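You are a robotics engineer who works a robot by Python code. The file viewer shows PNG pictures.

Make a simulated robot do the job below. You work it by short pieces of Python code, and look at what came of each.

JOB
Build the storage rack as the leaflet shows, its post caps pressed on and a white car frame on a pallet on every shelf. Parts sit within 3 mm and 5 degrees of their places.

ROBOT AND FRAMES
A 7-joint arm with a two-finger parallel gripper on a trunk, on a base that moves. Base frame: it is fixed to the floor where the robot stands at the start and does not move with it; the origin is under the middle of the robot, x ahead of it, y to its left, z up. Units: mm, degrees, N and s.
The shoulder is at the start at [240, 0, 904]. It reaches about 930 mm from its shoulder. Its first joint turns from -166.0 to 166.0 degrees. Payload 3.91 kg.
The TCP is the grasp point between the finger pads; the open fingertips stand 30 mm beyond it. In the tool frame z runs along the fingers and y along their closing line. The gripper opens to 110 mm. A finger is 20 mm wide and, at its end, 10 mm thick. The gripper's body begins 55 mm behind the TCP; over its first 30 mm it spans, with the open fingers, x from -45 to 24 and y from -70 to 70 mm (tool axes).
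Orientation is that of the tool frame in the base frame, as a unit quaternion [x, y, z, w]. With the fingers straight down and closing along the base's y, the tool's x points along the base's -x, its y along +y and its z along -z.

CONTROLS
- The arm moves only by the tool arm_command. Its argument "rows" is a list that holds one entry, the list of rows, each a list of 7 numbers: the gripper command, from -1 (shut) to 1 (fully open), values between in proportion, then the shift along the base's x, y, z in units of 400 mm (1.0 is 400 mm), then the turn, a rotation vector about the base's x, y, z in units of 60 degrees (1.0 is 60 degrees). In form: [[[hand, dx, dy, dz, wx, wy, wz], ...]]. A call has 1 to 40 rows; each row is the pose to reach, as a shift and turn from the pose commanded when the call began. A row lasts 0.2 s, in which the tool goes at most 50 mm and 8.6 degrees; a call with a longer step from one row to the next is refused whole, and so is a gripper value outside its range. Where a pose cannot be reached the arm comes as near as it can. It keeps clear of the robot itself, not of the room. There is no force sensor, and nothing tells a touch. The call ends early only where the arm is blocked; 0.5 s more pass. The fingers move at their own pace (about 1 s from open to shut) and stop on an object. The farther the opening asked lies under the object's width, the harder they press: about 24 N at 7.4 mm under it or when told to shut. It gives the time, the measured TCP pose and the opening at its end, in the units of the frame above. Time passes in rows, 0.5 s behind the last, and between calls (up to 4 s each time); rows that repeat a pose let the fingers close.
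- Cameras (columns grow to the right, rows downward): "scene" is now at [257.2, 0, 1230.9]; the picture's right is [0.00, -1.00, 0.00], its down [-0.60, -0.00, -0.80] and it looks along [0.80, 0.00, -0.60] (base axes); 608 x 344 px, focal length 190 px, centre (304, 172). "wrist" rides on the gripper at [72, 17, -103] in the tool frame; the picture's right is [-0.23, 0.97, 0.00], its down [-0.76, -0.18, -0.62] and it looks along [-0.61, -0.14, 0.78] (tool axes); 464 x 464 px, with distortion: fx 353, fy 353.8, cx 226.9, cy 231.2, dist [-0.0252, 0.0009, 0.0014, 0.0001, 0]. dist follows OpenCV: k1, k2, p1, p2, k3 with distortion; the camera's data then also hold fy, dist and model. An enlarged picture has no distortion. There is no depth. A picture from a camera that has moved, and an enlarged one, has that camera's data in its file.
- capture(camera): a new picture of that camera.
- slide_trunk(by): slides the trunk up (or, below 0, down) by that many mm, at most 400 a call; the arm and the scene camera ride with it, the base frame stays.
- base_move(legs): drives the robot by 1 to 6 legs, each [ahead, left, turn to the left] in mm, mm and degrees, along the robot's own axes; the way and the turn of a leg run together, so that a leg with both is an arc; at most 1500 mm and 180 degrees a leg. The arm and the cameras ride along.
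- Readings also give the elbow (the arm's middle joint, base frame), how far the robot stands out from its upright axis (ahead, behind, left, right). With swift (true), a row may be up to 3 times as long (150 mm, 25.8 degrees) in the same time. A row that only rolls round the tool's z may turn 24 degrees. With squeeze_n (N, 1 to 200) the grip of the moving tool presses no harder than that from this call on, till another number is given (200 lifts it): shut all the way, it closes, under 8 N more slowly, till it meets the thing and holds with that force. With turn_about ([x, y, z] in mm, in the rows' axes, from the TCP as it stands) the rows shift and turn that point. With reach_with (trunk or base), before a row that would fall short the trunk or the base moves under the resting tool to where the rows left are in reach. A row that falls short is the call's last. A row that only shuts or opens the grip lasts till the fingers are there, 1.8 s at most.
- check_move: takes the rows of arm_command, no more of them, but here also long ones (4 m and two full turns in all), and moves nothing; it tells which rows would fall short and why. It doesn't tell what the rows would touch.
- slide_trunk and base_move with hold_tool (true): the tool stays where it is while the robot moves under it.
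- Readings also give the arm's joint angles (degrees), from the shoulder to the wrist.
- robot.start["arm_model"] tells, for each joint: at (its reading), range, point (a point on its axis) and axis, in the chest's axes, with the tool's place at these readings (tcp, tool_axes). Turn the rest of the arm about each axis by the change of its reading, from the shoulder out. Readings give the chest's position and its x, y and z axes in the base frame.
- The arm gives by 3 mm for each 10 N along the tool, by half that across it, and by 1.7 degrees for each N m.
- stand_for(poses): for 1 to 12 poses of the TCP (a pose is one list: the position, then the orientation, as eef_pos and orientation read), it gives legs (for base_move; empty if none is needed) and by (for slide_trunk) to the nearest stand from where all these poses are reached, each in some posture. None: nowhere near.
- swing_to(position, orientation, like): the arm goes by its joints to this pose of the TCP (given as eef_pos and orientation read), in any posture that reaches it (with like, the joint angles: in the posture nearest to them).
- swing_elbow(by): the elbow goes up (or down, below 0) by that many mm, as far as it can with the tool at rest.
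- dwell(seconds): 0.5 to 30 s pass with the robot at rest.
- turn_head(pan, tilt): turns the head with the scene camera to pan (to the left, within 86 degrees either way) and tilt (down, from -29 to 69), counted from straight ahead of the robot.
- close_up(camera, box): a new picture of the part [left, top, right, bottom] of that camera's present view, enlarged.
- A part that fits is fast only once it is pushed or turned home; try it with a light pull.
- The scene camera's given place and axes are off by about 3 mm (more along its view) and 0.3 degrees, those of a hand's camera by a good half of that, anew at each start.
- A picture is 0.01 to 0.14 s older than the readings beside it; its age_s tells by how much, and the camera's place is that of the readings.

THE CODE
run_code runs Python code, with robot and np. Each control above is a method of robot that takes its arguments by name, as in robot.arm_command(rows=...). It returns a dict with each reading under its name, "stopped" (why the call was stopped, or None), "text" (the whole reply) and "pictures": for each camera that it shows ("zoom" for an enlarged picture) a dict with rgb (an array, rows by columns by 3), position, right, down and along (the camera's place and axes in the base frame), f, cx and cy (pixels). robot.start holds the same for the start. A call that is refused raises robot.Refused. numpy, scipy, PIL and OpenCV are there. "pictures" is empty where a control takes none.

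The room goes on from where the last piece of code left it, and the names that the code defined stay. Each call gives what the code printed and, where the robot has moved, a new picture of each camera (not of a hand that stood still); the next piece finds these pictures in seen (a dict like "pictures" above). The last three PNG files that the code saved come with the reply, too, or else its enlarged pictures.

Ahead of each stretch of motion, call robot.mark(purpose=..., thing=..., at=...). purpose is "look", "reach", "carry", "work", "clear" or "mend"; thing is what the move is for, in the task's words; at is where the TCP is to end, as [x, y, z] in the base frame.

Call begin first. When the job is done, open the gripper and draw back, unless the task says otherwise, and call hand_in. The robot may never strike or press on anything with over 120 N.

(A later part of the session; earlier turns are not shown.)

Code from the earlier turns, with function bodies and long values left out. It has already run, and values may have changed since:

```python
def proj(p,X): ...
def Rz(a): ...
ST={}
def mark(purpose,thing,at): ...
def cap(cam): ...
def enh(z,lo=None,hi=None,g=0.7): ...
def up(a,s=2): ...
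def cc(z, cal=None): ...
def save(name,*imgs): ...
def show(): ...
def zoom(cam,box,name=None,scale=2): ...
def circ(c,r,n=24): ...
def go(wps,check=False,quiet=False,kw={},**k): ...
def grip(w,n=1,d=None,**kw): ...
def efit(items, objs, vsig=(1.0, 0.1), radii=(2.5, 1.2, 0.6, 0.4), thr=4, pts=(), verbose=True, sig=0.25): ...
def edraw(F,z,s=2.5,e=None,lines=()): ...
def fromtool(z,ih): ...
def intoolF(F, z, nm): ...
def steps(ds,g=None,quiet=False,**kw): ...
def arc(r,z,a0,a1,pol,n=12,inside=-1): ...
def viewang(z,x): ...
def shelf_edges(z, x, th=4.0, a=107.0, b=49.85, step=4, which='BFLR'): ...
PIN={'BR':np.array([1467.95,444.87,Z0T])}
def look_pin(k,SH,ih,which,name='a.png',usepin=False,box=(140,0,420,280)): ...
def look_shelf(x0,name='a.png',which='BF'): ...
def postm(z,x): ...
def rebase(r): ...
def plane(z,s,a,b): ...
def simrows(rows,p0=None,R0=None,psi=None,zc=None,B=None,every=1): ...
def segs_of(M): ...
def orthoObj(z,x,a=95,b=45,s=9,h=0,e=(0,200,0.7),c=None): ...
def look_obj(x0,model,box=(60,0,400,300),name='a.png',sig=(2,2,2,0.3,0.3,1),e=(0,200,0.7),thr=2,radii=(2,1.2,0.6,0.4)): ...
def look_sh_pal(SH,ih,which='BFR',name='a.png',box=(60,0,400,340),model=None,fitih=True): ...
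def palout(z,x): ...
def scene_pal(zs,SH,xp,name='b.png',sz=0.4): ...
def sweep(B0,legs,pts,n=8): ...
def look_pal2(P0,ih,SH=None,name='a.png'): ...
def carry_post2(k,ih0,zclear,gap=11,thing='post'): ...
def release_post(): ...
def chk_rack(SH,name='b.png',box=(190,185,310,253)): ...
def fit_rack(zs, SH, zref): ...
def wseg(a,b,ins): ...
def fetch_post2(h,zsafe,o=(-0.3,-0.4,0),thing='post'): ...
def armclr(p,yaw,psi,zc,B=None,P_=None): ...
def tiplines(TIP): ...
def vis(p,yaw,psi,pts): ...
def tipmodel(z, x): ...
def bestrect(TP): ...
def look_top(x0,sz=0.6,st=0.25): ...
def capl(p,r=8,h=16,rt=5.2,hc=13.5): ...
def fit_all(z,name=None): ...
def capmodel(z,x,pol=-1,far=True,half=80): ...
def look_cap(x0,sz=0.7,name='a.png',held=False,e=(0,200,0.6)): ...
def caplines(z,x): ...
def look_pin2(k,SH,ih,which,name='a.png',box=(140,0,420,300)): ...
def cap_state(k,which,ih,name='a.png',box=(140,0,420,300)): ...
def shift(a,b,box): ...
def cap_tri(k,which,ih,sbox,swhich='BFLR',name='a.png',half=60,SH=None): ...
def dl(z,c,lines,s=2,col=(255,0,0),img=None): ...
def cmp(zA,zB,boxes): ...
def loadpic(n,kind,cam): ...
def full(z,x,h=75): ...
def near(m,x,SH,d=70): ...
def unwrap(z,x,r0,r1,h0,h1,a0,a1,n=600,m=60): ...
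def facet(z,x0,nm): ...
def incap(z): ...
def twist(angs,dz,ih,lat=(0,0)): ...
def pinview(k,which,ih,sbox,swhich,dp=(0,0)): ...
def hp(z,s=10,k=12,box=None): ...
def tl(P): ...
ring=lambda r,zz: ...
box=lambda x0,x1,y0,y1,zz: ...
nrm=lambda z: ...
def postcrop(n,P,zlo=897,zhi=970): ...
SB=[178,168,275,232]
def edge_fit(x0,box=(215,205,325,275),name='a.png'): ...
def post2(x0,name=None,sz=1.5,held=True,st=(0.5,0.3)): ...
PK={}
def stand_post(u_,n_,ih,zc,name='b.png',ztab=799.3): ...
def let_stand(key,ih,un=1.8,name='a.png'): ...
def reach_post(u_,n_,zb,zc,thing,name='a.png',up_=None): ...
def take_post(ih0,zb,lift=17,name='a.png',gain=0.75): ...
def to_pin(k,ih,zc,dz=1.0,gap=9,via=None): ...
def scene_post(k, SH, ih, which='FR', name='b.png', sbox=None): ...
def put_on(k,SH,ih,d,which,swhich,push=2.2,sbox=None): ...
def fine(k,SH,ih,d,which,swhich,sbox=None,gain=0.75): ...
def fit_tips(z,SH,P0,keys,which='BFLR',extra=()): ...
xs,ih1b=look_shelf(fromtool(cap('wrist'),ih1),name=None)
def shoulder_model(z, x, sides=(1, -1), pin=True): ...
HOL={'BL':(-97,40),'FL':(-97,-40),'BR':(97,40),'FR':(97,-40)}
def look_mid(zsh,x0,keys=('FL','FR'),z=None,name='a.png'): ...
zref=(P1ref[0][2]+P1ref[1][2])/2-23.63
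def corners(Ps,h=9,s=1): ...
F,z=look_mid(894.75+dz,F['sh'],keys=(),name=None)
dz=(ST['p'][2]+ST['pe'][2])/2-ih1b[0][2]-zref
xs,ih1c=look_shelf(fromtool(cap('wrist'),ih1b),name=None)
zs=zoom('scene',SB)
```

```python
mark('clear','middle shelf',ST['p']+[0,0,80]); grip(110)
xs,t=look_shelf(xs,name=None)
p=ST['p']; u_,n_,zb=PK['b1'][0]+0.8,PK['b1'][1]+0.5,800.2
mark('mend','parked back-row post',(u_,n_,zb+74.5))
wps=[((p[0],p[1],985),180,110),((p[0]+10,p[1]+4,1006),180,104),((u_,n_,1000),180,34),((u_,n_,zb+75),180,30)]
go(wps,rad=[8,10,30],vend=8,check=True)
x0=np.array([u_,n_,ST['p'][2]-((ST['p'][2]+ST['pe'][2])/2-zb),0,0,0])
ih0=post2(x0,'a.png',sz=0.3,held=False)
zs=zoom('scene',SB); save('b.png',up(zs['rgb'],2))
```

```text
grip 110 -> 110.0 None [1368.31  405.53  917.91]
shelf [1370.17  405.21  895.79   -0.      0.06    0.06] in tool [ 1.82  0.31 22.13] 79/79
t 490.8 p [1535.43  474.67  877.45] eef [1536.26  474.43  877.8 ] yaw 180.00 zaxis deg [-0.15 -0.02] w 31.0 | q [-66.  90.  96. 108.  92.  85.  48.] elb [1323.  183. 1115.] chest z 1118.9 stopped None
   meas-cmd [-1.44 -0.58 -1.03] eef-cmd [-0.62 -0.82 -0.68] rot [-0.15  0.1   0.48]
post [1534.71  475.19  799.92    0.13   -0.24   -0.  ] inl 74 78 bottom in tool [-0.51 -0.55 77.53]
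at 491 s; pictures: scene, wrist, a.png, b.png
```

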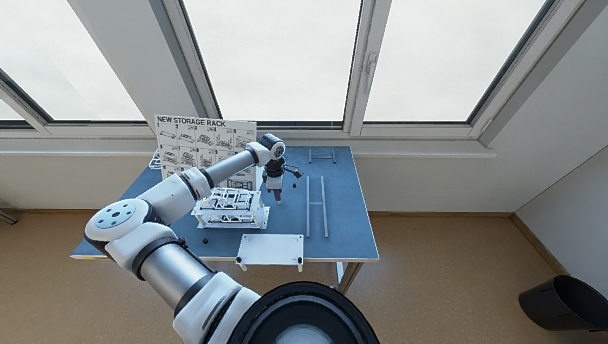

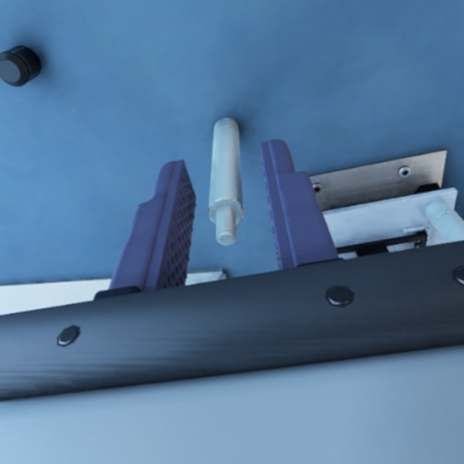

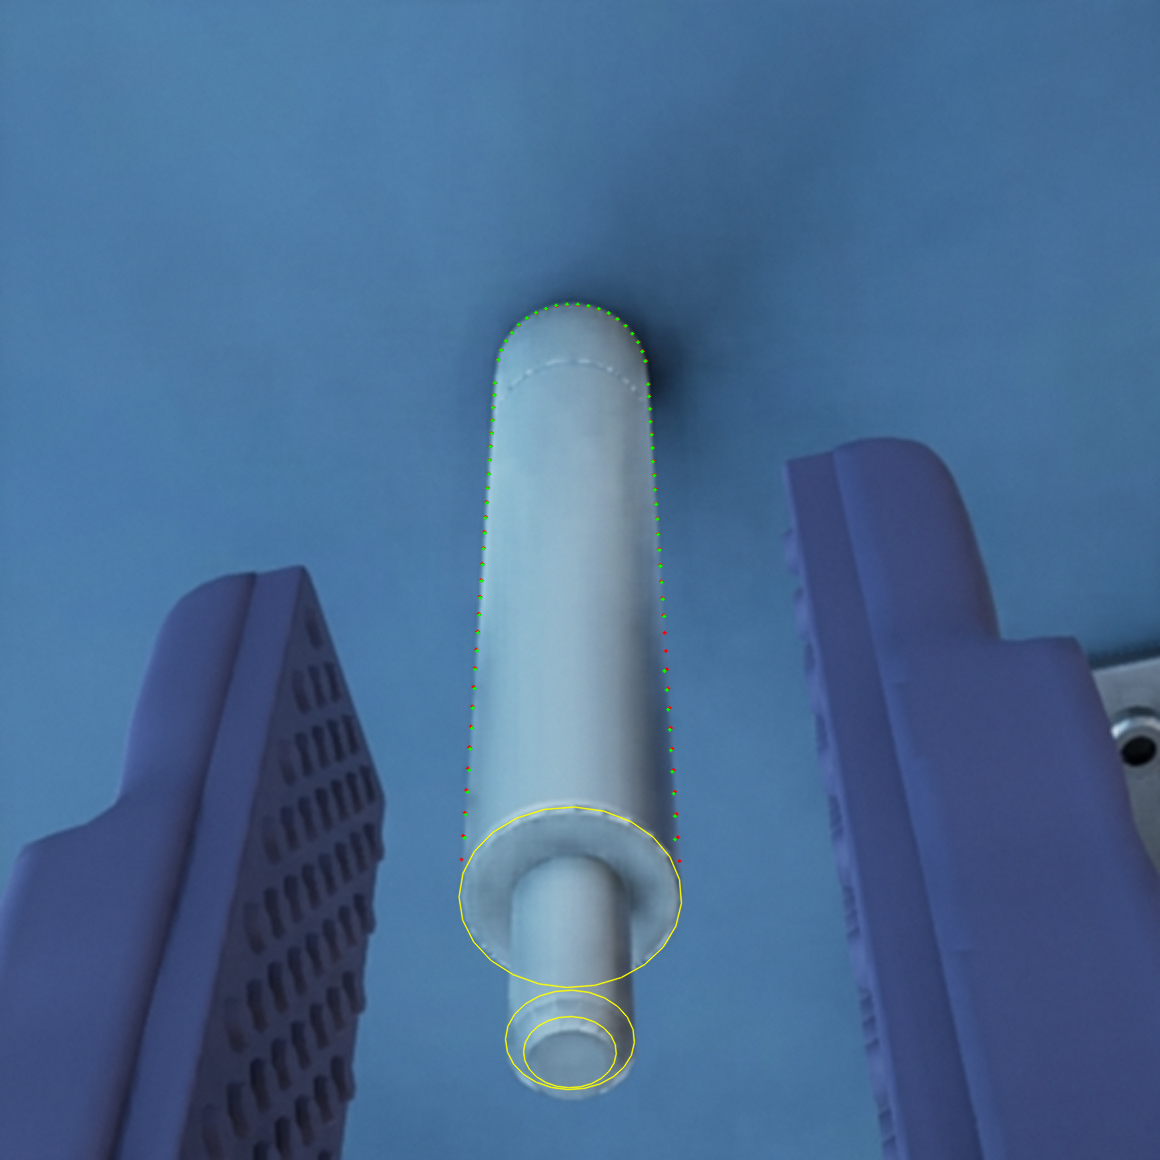

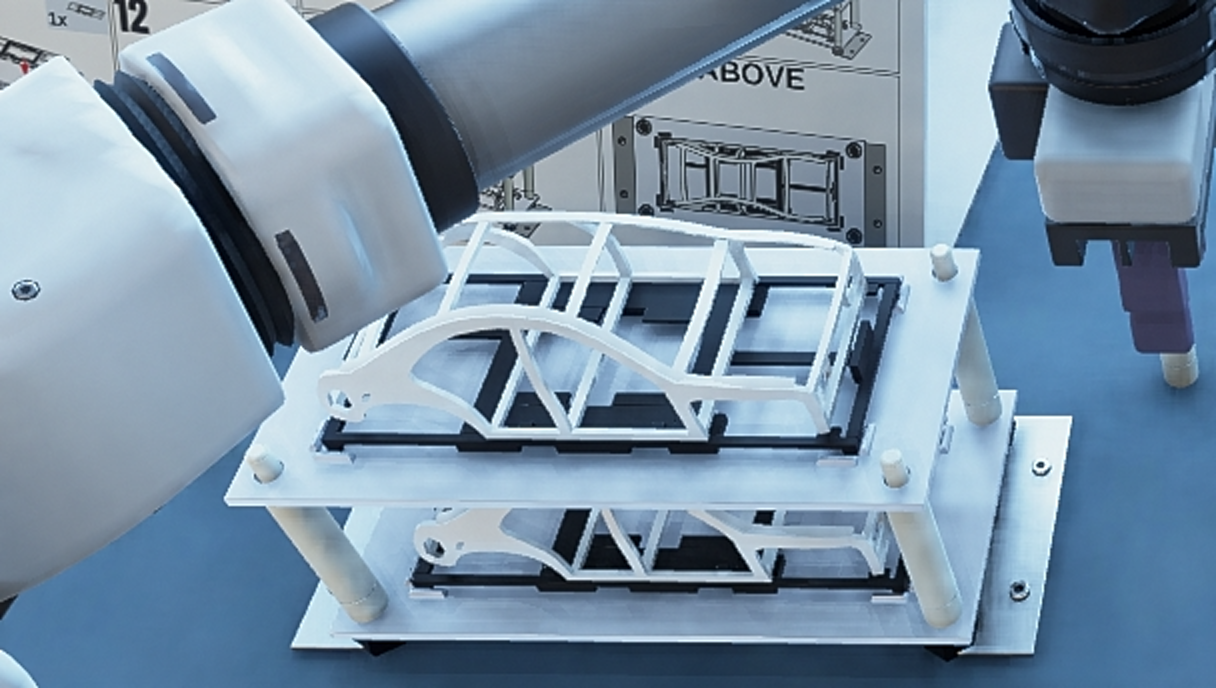

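```python
S1=np.r_[1370.6,405.0,894.75,0,0,0.05]
for k in PIN: PIN[k]=S1[:3]+Rz(S1[5])@np.r_[np.array(HOL[k])*[96.95/97,39.9/40],0]
ih0=(ih0[0]*[1,0.85,1],ih0[1])
ihp=take_post(ih0,801.4,lift=0,name='c.png')
to_pin('BR',ihp,1008,dz=1.7)
d,F=look_pin('BR',S1,ihp,'BFR')
d2,F=scene_post('BR',S1,ihp,which='BFLR',sbox=[178,176,275,228])
```

```text
grip 0 -> 12.0 None [1535.36  474.74  877.56]
post [1535.24  475.04  801.16    0.41   -0.07    0.  ] inl 45 52 bottom in tool [ 0.09 -0.33 76.39]
t 493.7 p [1466.98  442.33  993.68] eef [1467.92  442.96  993.4 ] yaw 179.98 zaxis deg [ 0.28 -0.07] w 12.0 | q [-76.  97.  83. 109.  81.  94.  57.] elb [1299.  126. 1168.] chest z 1119.0 stopped None
   meas-cmd [-1.96 -2.83  0.62] eef-cmd [-1.02 -2.2   0.34] rot [-0.22 -0.18  0.47]
inliers ['74/80'] pin [1467.52  444.98  894.75]
need [ -1.64   2.02 -20.04]
two-view need [ -0.94   2.02 -19.3 ] ['27/34', '74/80', '248/290', '26/31']
at 494 s; pictures: scene, wrist, c.png, a.png, b.png
```

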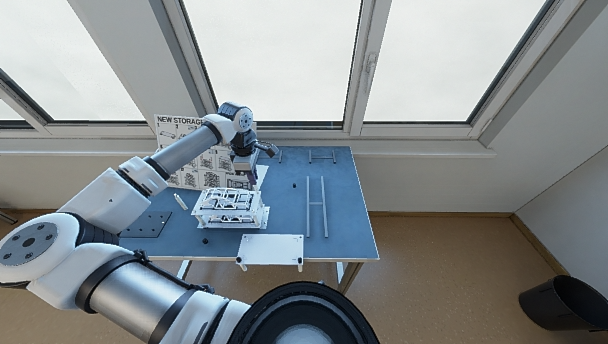

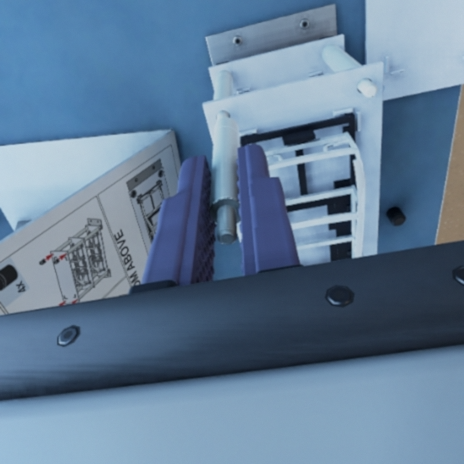

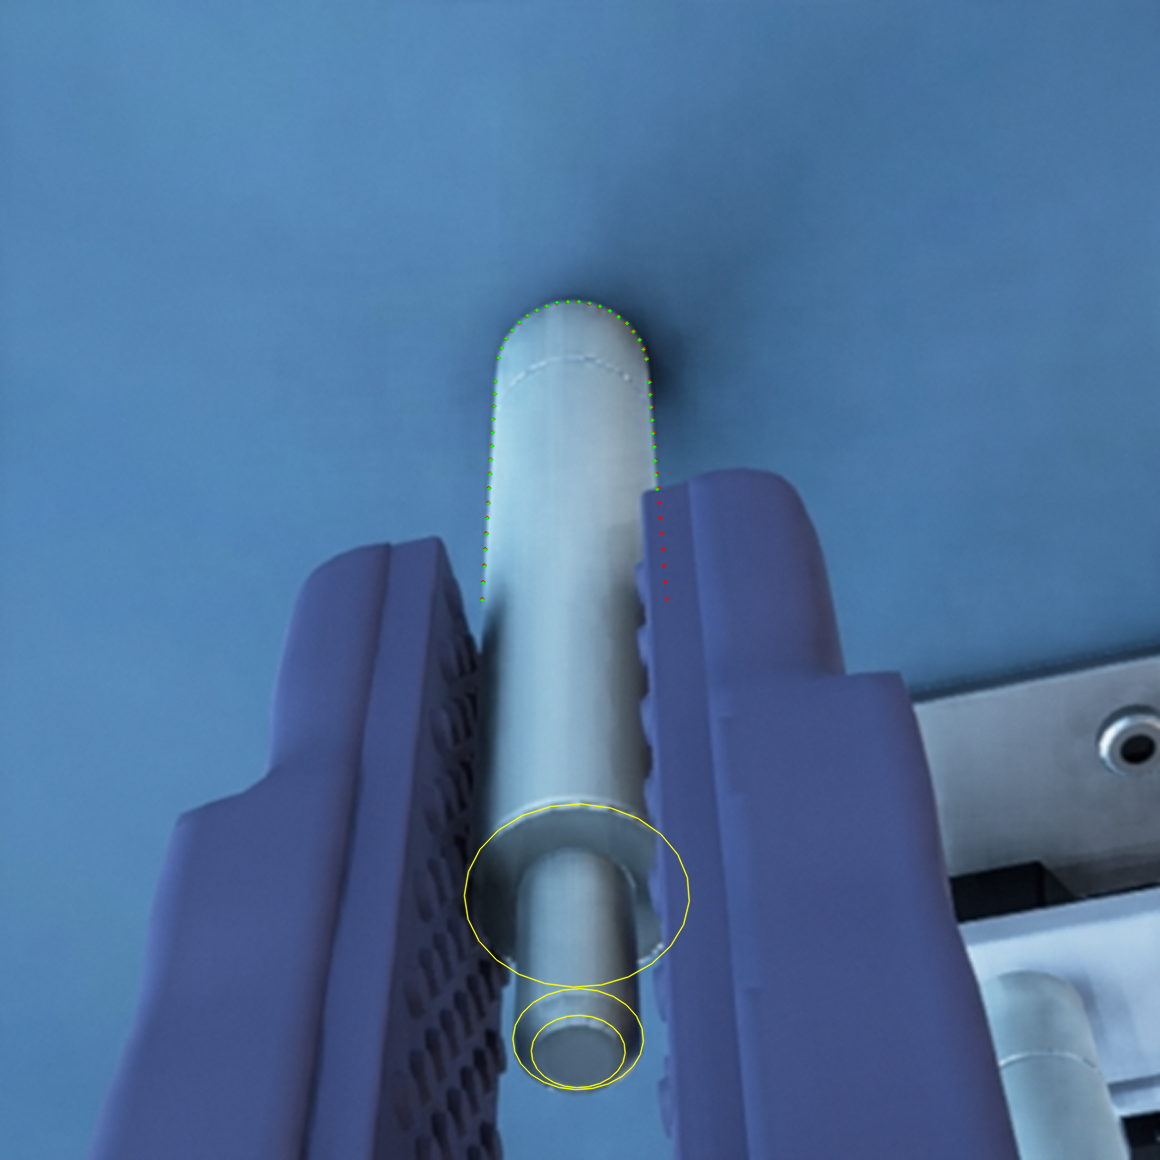

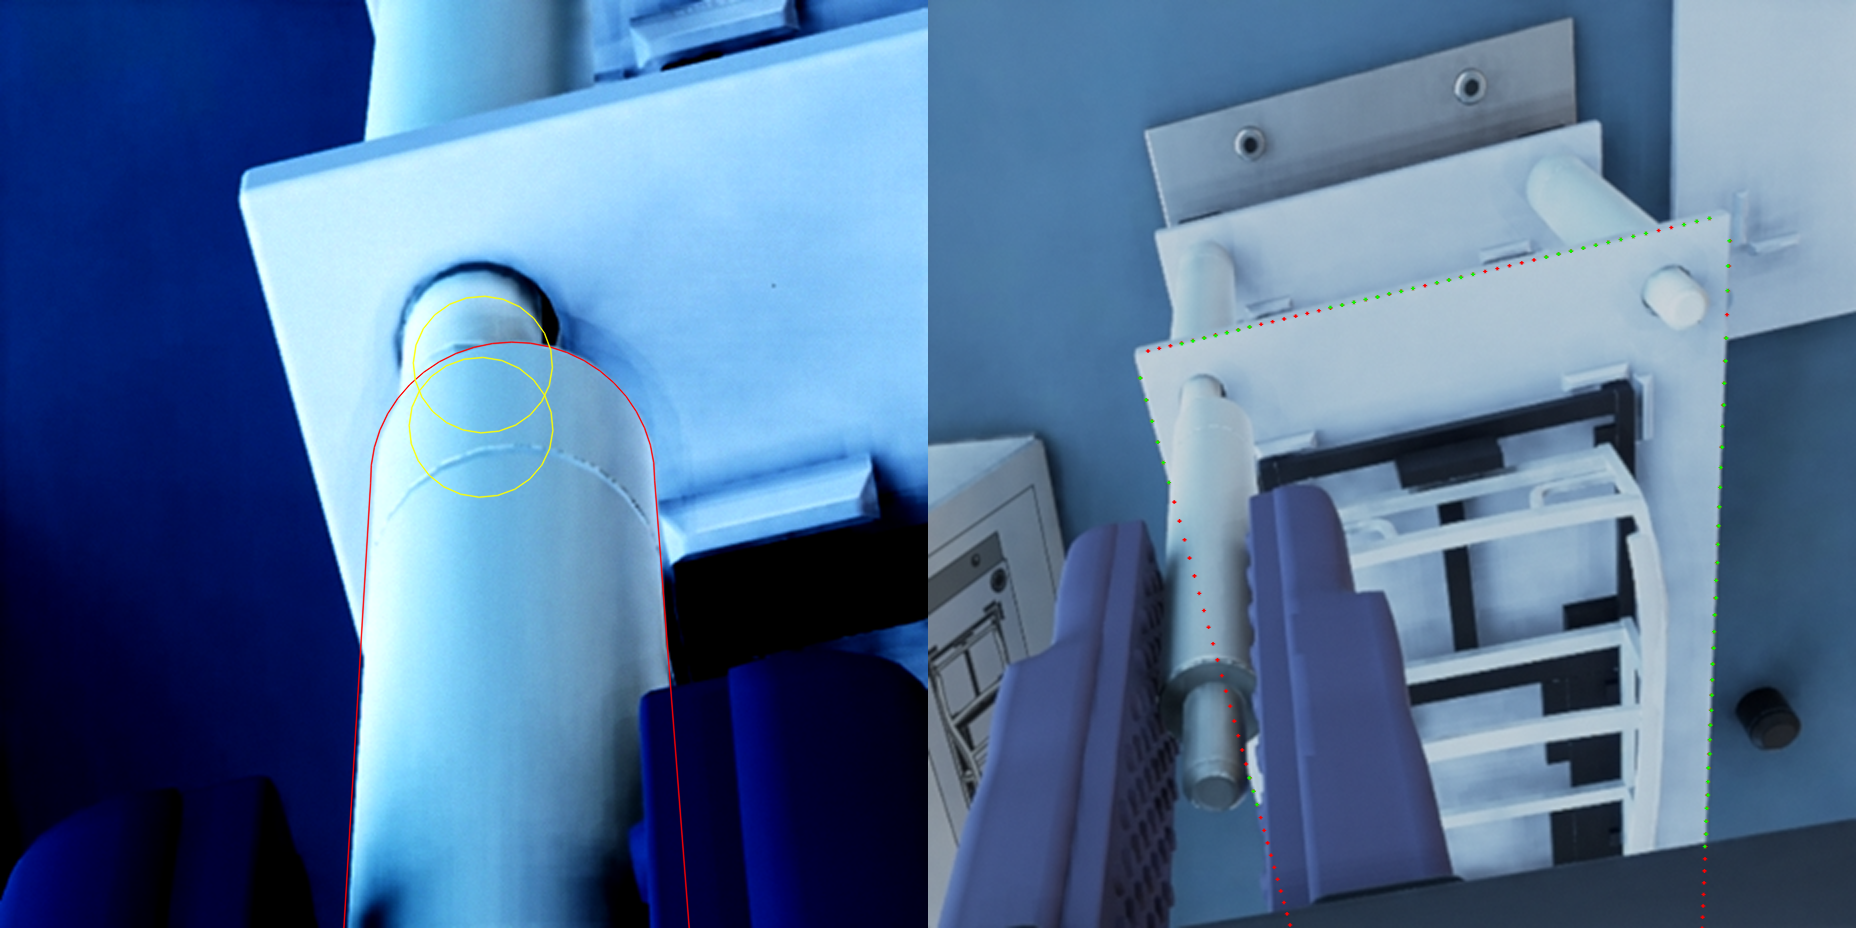

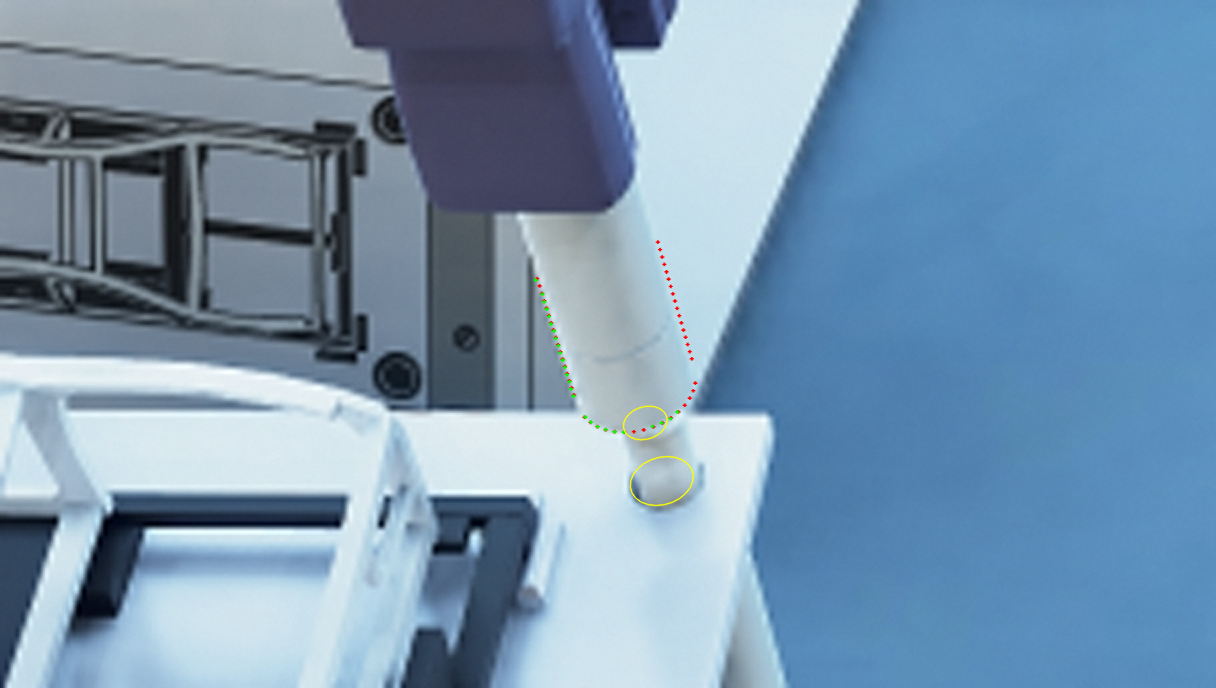

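```python
def pin3(k,SH,ih,name='a.png',dp=(0.8,0.3)):
    w0=cap('wrist'); zw=zoom('wrist',(140,0,420,280)); P=np.r_[PIN[k]+[*dp,0],0,0,0]
    c=proj(cc(w0),PIN[k]+[0,0,5])[0]; zp=zoom('wrist',[c[0]-28,c[1]-22,c[0]+28,c[1]+34]); a,_=viewang(zp,P)
    hole=arc(4.02,0,a-75,a+75,-1,22)      # dark gap inside the rim
    F=efit([(zw,'sh',shelf_edges(zw,SH,which='BF')),(zp,'h',hole)],{'h':(P,[1.5,1,0.05,0.01,0.01,0.01]),'sh':(SH,[0.01]*6)},radii=(2,1.0,0.6,0.35),thr=2,verbose=False)
    t=intoolF(F,zw,'h'); d=zw['tR']@(t[0]-ih[0]); print('hole need',d,[f'{(abs(e)<0.25).sum()}/{len(e)}' for e in F['_er']])
    if name:
        h=F['h'][:3]; save(name,edraw(F,zp,2,e=(100,240,1.4),lines=[circ(h,3.5),circ(h+[0,0,9],3.5)]))
    return d,F
d,F=pin3('BR',S1,ihp)
```

```text
hole need [ -0.45   1.91 -20.04] ['43/49', '22/22']
at 494 s; pictures: a.png
```

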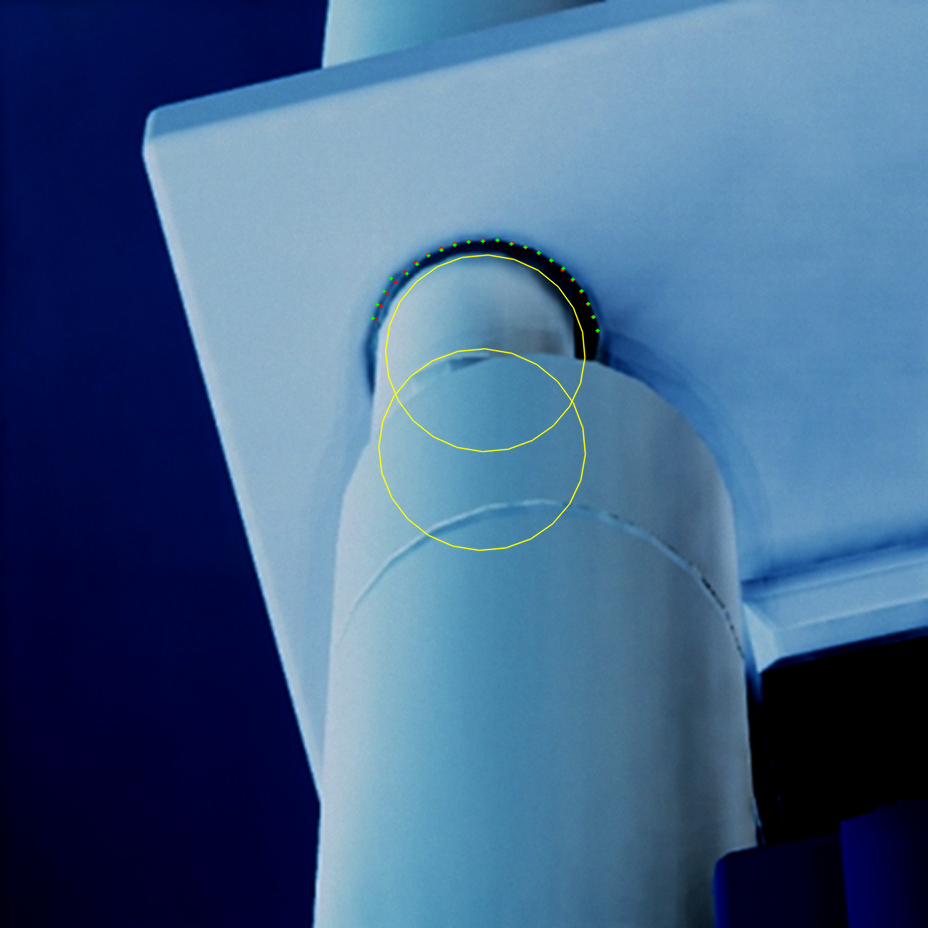

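```python
steps([(-0.2,1.6,-3.5),(-0.2,1.6,-6.5)],quiet=True)
d,F=pin3('BR',S1,ihp)
```

```text
hole need [ -0.58   0.2  -13.02] ['39/43', '21/21']
at 495 s; pictures: scene, wrist, a.png
```

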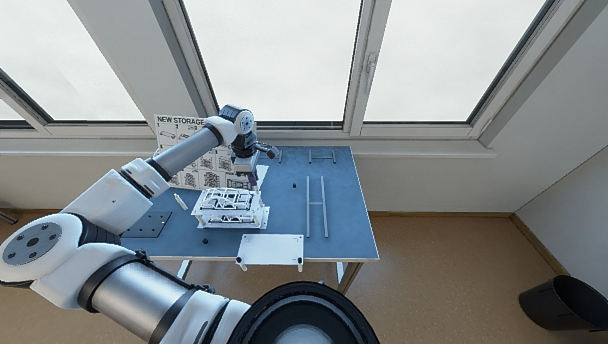

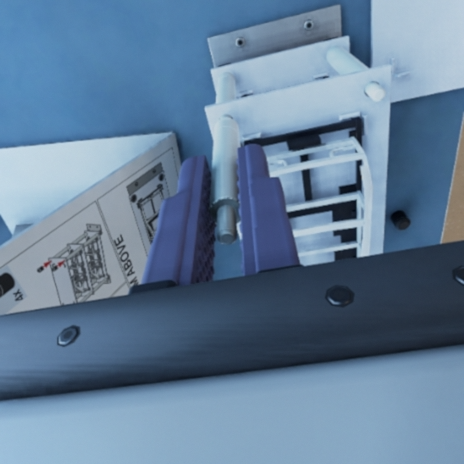

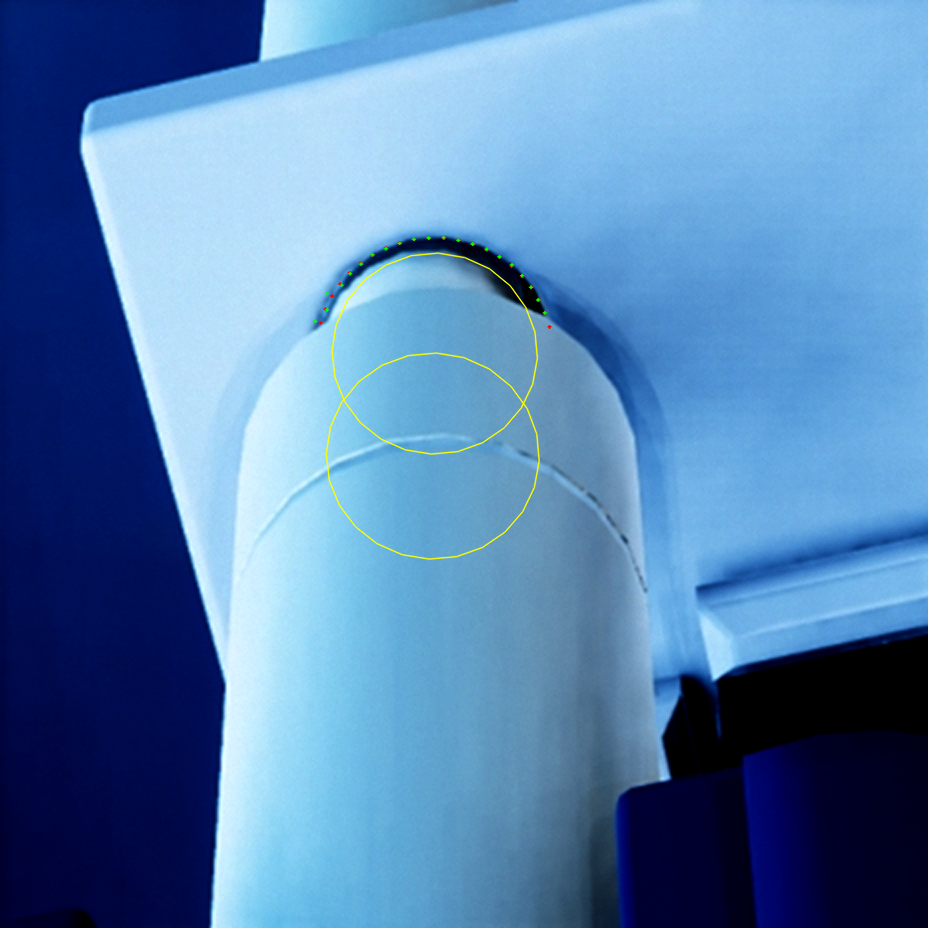

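```python
L=13.0+2.2
steps([(-0.3,0.35,-L*f) for f in (0.22,0.48,0.74,1)])
d1,F=look_pin('BR',S1,ihp,'BF',name=None); d2,F=scene_post('BR',S1,ihp,which='BFLR',sbox=[178,176,275,228])
```

```text
t 495.5 p [1467.64  444.92  973.18] eef [1467.36  444.97  974.6 ] yaw 180.00 zaxis deg [0.25 0.15] w 12.0 | q [-76.  96.  85. 109.  83.  93.  57.] elb [1302.  127. 1158.] chest z 1119.2 stopped None
   meas-cmd [-0.8  -2.19  1.82] eef-cmd [-1.08 -2.14  3.24] rot [-0.01 -0.14  0.48]
inliers ['34/39'] pin [1467.52  444.98  894.75]
need [-0.7  -0.67 -1.43]
two-view need [-0.3  -0.54 -1.55] ['30/34', '71/77', '243/293', '20/38']
at 496 s; pictures: scene, wrist, b.png
```

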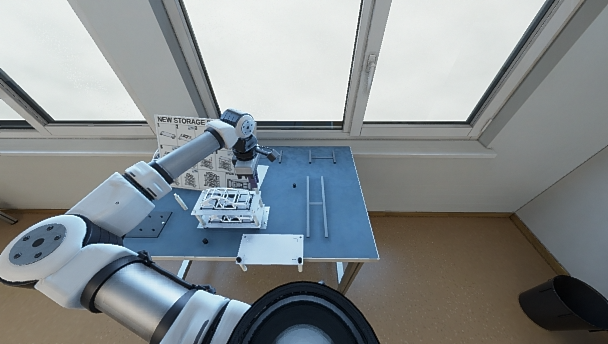

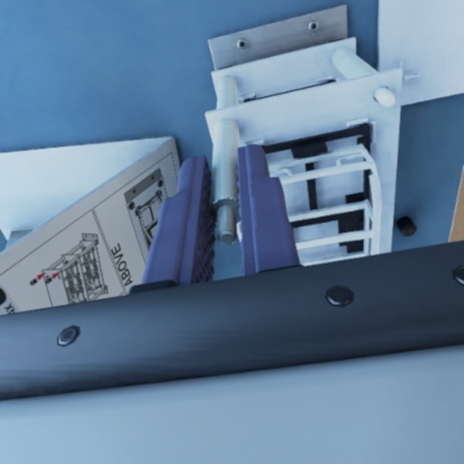

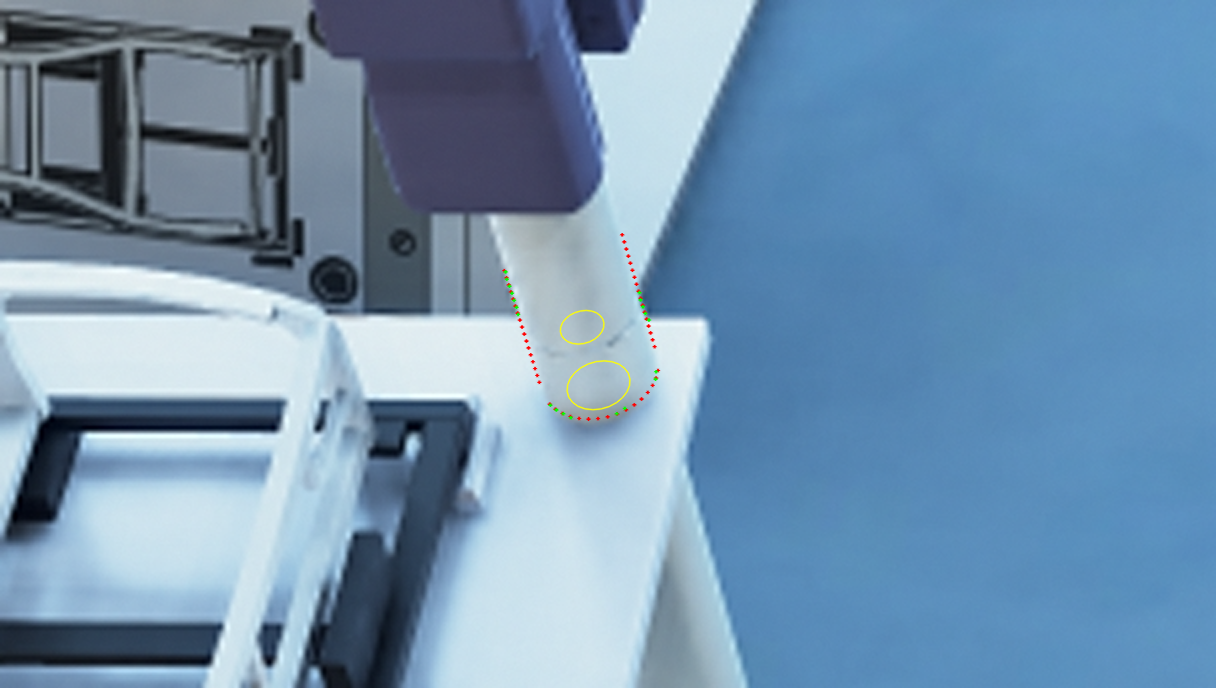

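```python
import inspect
show()
```

```text
t 495.5 p [1467.64  444.92  973.18] eef [1467.36  444.97  974.6 ] yaw 180.00 zaxis deg [0.25 0.15] w 12.0 | q [-76.  96.  85. 109.  83.  93.  57.] elb [1302.  127. 1158.] chest z 1119.2 stopped None
at 496 s; pictures: none, as the robot has not moved
```

```python
s=cap('scene'); z=zoom('scene',[100,130,420,310]); save('a.png',z['rgb']); w=cap('wrist'); save('b.png',w['rgb'])
```

```text
at 496 s; pictures: a.png, b.png
```

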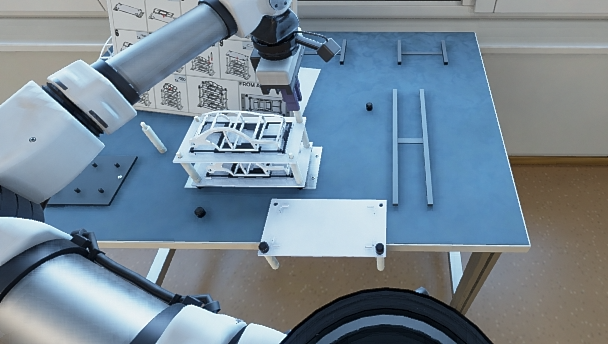

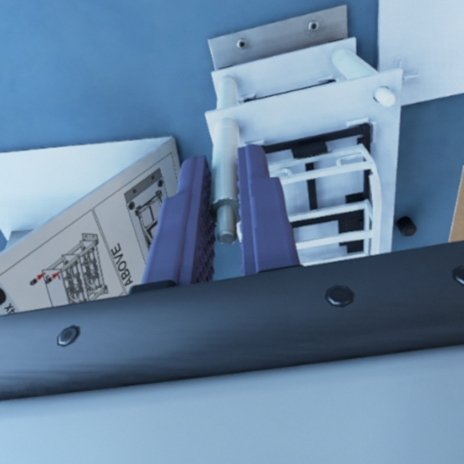

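```python
mark('clear','post',ST['p']+[0,0,62])
grip(30,d=(0,0,1.2))
ih0=reach_post(1165.6,441.5,800,1038,'post')
print(ih0[0])
```

```text
grip 30 -> 29.9 None [1465.76  444.29  971.13]
t 500.2 p [1166.49  443.53  874.58] eef [1167.28  441.95  874.6 ] yaw 179.78 zaxis deg [0.11 0.22] w 29.9 | q [-79.  87.  92.  66.  92.  87. 105.] elb [1292.  104. 1101.] chest z 1119.0 stopped None
   meas-cmd [-1.79 -0.79 -1.85] eef-cmd [-0.99 -2.37 -1.83] rot [ 0.16 -0.13  0.24]
post [1165.01  442.39  799.88    0.07   -0.25    0.  ] inl 73 78 bottom in tool [-1.61  1.43 74.7 ]
[-1.61  1.43 74.7 ]
at 500 s; pictures: scene, wrist, a.png
```

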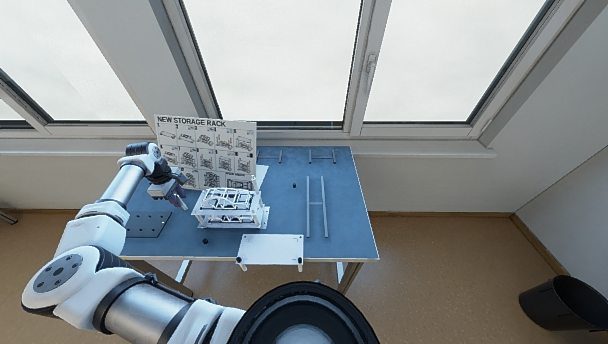

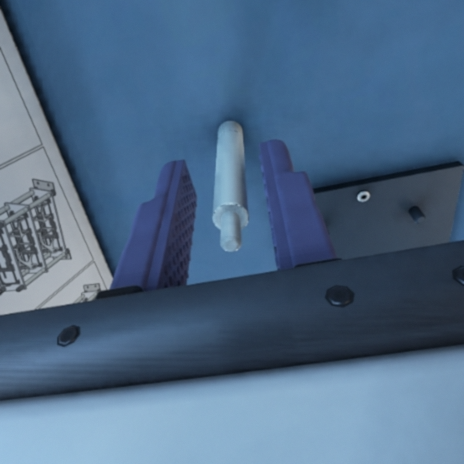

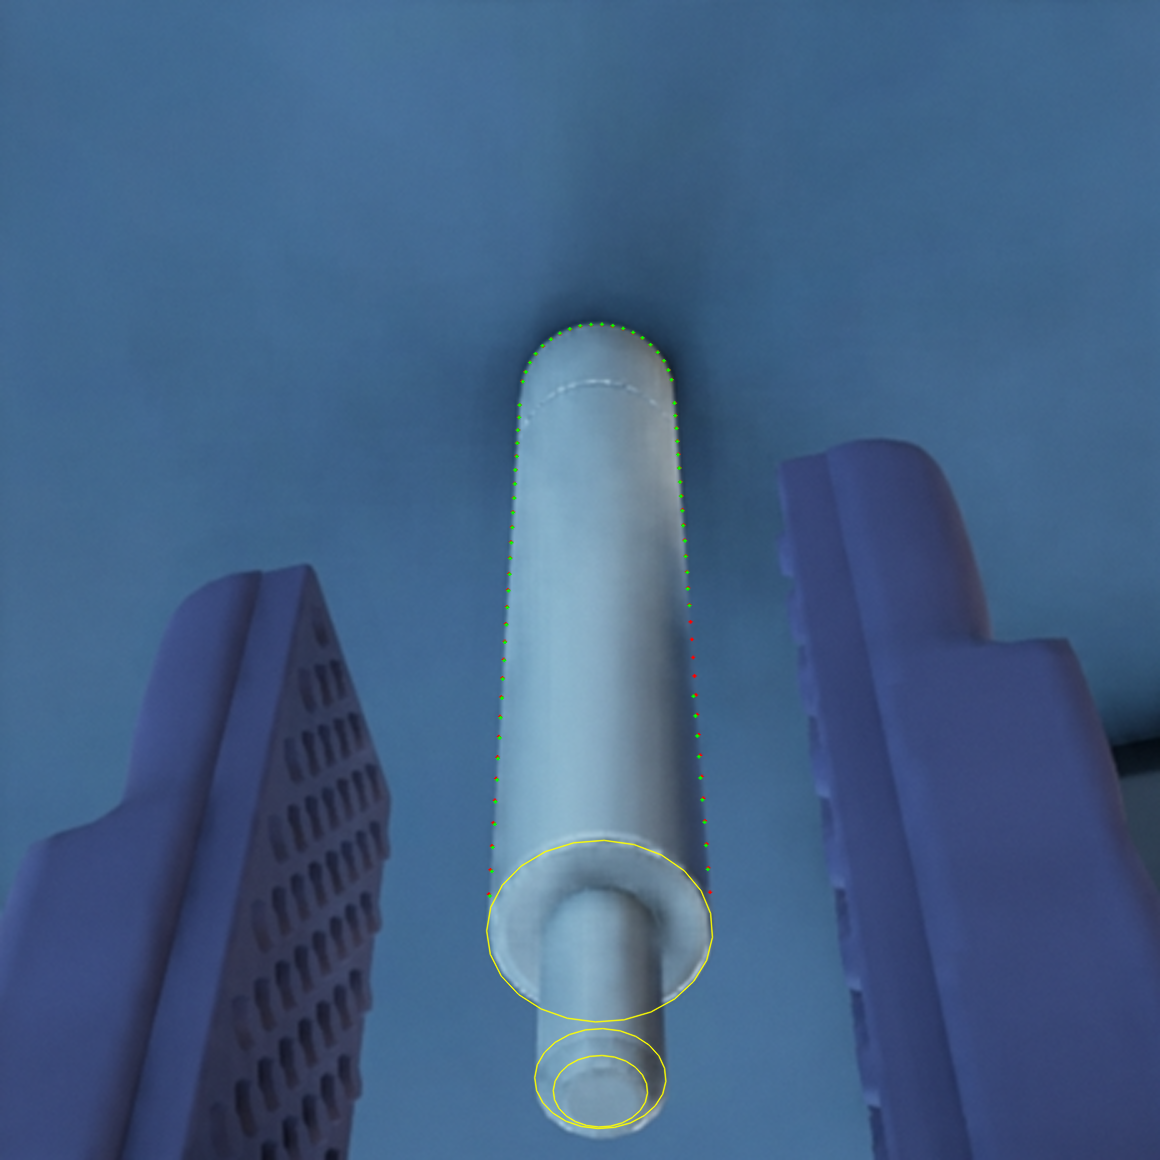

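```python
ihp=take_post(ih0,800,lift=0,name=None)
print(ihp[0])
assert abs(ihp[0][1])<1.0 and abs(ihp[0][0])<3
to_pin('BL',ihp,1008,dz=1.7)
d1,F=look_pin('BL',S1,ihp,'BFL',name='c.png')
d3,F3=pin3('BL',S1,ihp,dp=(0,0),name='a.png')
d2,F2=scene_post('BL',S1,ihp,which='FR',sbox=[178,176,275,228])
```

```text
grip 0 -> 12.0 None [1165.27  442.19  874.52]
post [1163.84  442.51  800.18    0.28   -0.04    0.  ] inl 41 52 bottom in tool [-1.53 -0.05 74.34]
[-1.53 -0.05 74.34]
t 504.3 p [1276.38  444.12  991.45] eef [1275.82  443.2   991.8 ] yaw -179.79 zaxis deg [-0.09 -0.09] w 12.0 | q [-82.  96.  84.  86.  85.  96.  86.] elb [1289.   85. 1154.] chest z 1117.6 stopped None
   meas-cmd [-1.17 -1.7  -0.37] eef-cmd [-1.72 -2.62 -0.01] rot [ 0.05 -0.    0.42]
inliers ['72/72'] pin [1273.62  444.82  894.75]
need [  0.28   1.73 -20.69]
hole need [  0.04   1.57 -20.68] ['30/30', '22/22']
two-view need [  0.06   1.74 -21.13] ['33/35', '72/72', '119/152', '48/49']
at 504 s; pictures: scene, wrist, c.png, a.png, b.png
```

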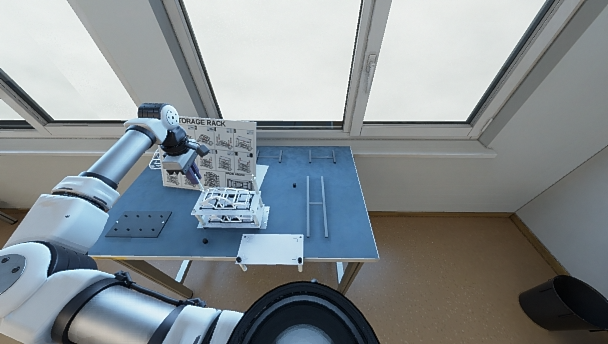

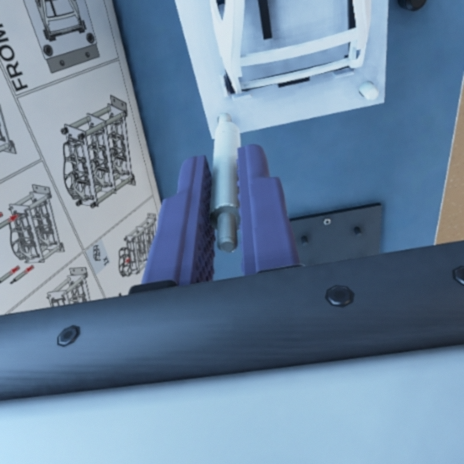

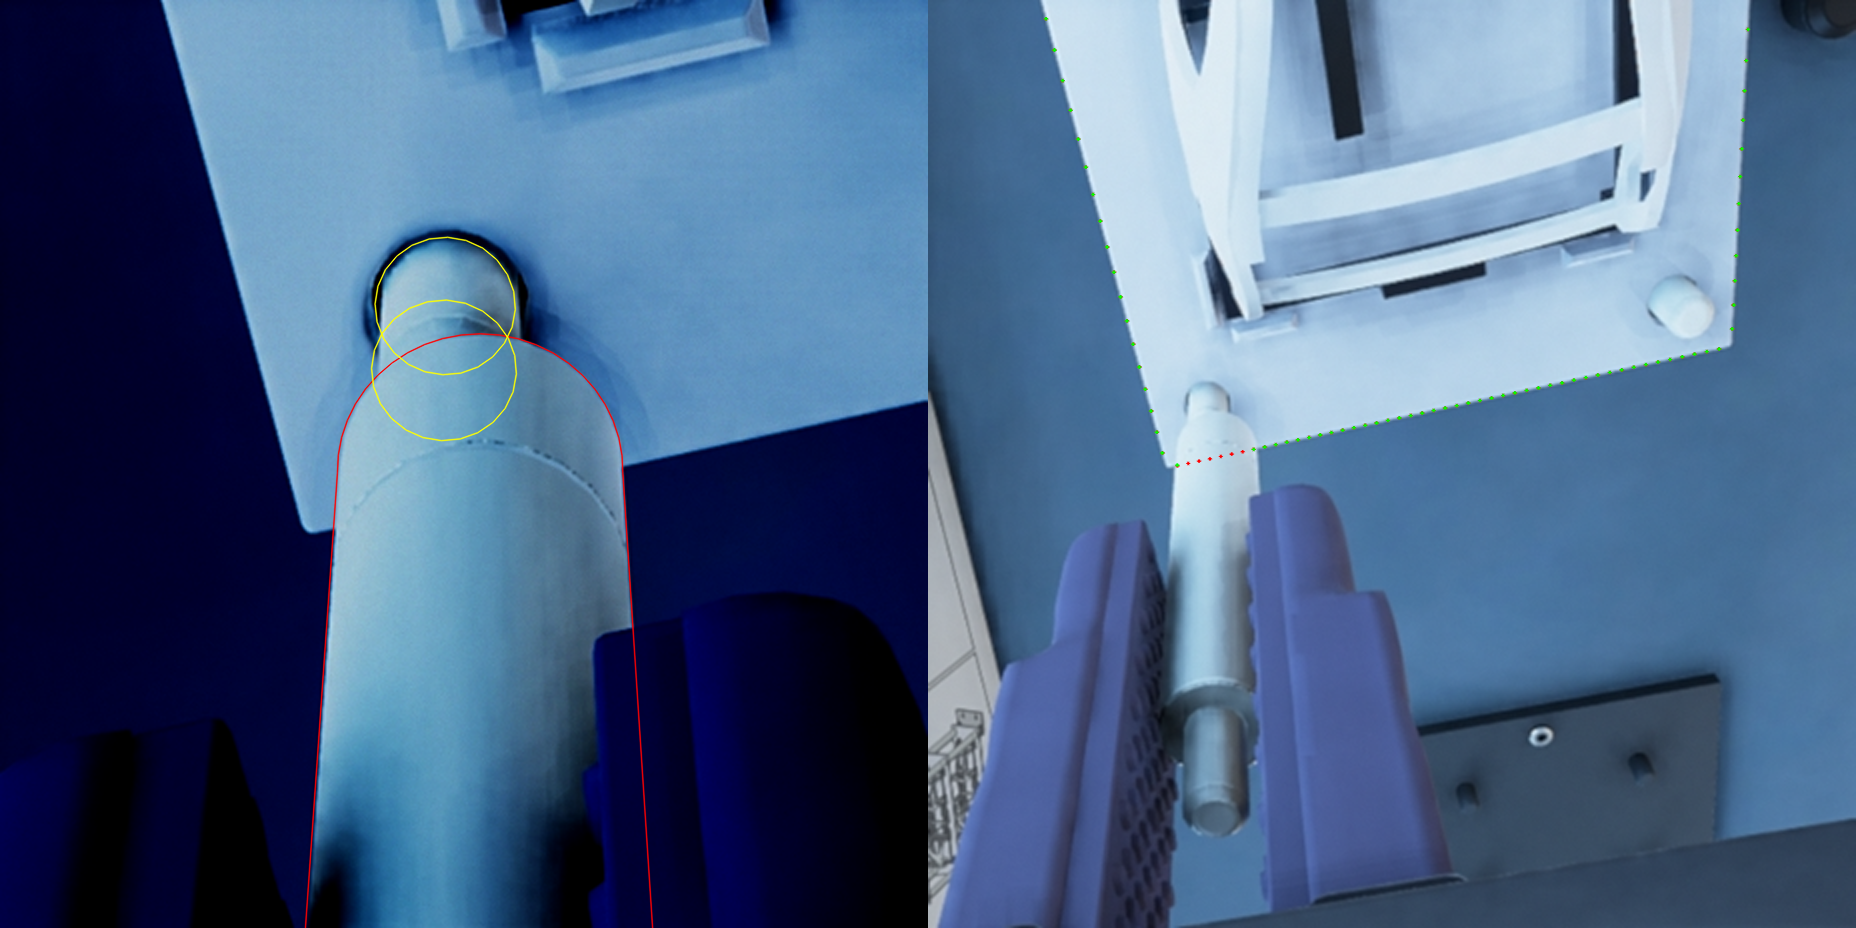

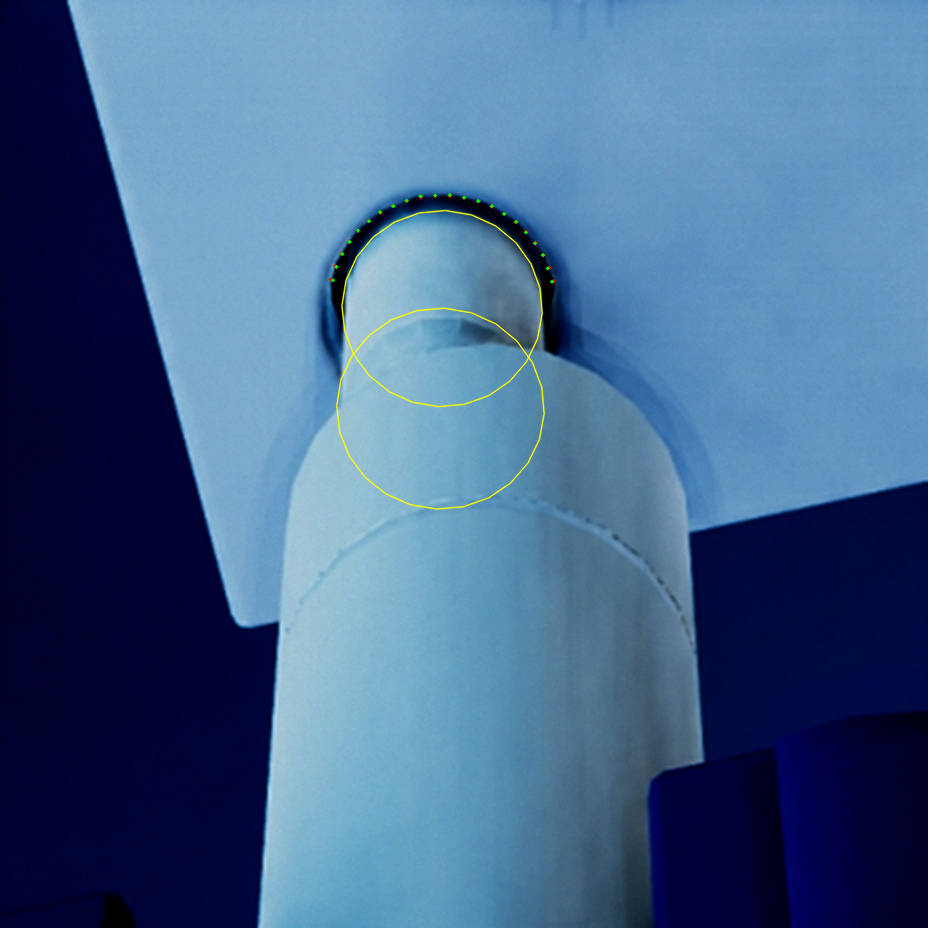

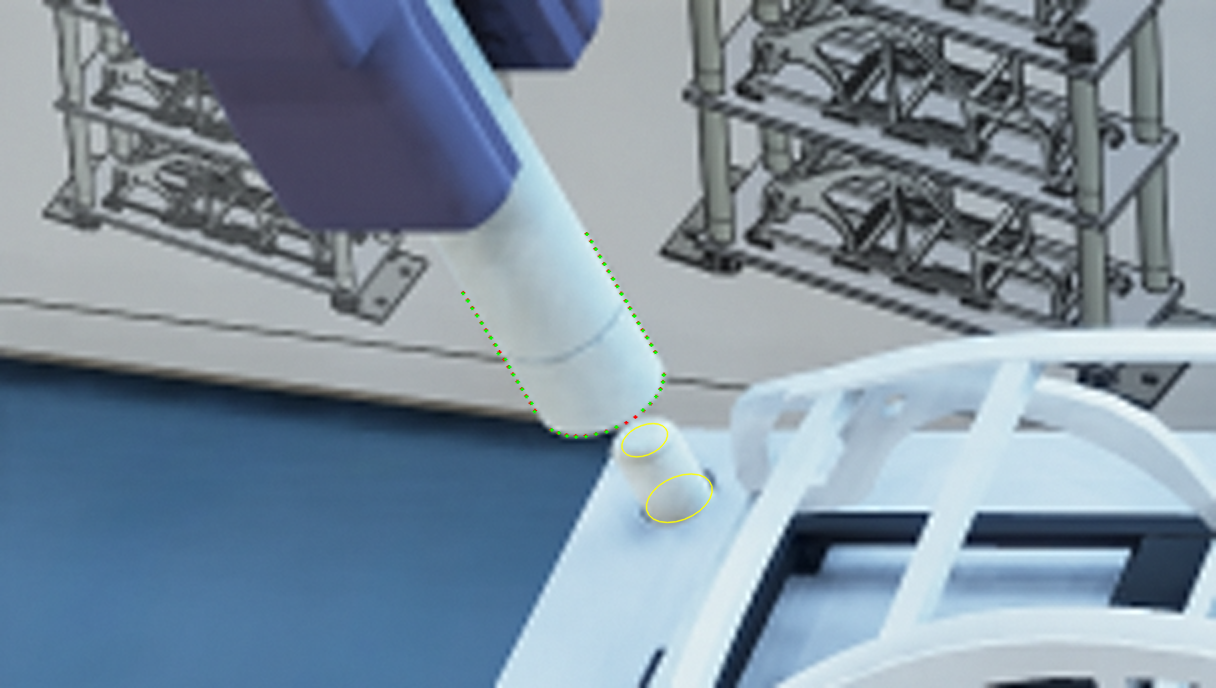

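```python
d=(d1+d2+d3)/3
d,ok=fine('BL',S1,ihp,d,'BFL','FR',sbox=[178,176,275,228])
print(d,ok)
d3,F3=pin3('BL',S1,ihp,dp=(0,0),name='a.png')
```

```text
inliers ['71/71'] pin [1273.62  444.82  894.75]
need [ -0.6    0.32 -13.07]
two-view need [ -0.86   0.31 -13.61] ['35/36', '71/71', '119/151', '45/45']
inliers ['72/72'] pin [1273.62  444.82  894.75]
need [ -0.65  -0.43 -13.24]
two-view need [ -0.87  -0.43 -13.72] ['34/36', '72/72', '119/150', '46/48']
inliers ['72/72'] pin [1273.62  444.82  894.75]
need [  0.35  -0.47 -12.09]
two-view need [  0.13  -0.51 -12.57] ['31/32', '72/72', '122/149', '46/47']
[  0.24  -0.49 -12.33] True
hole need [  0.1   -0.63 -12.13] ['30/30', '22/22']
at 506 s; pictures: scene, wrist, b.png, a.png
```

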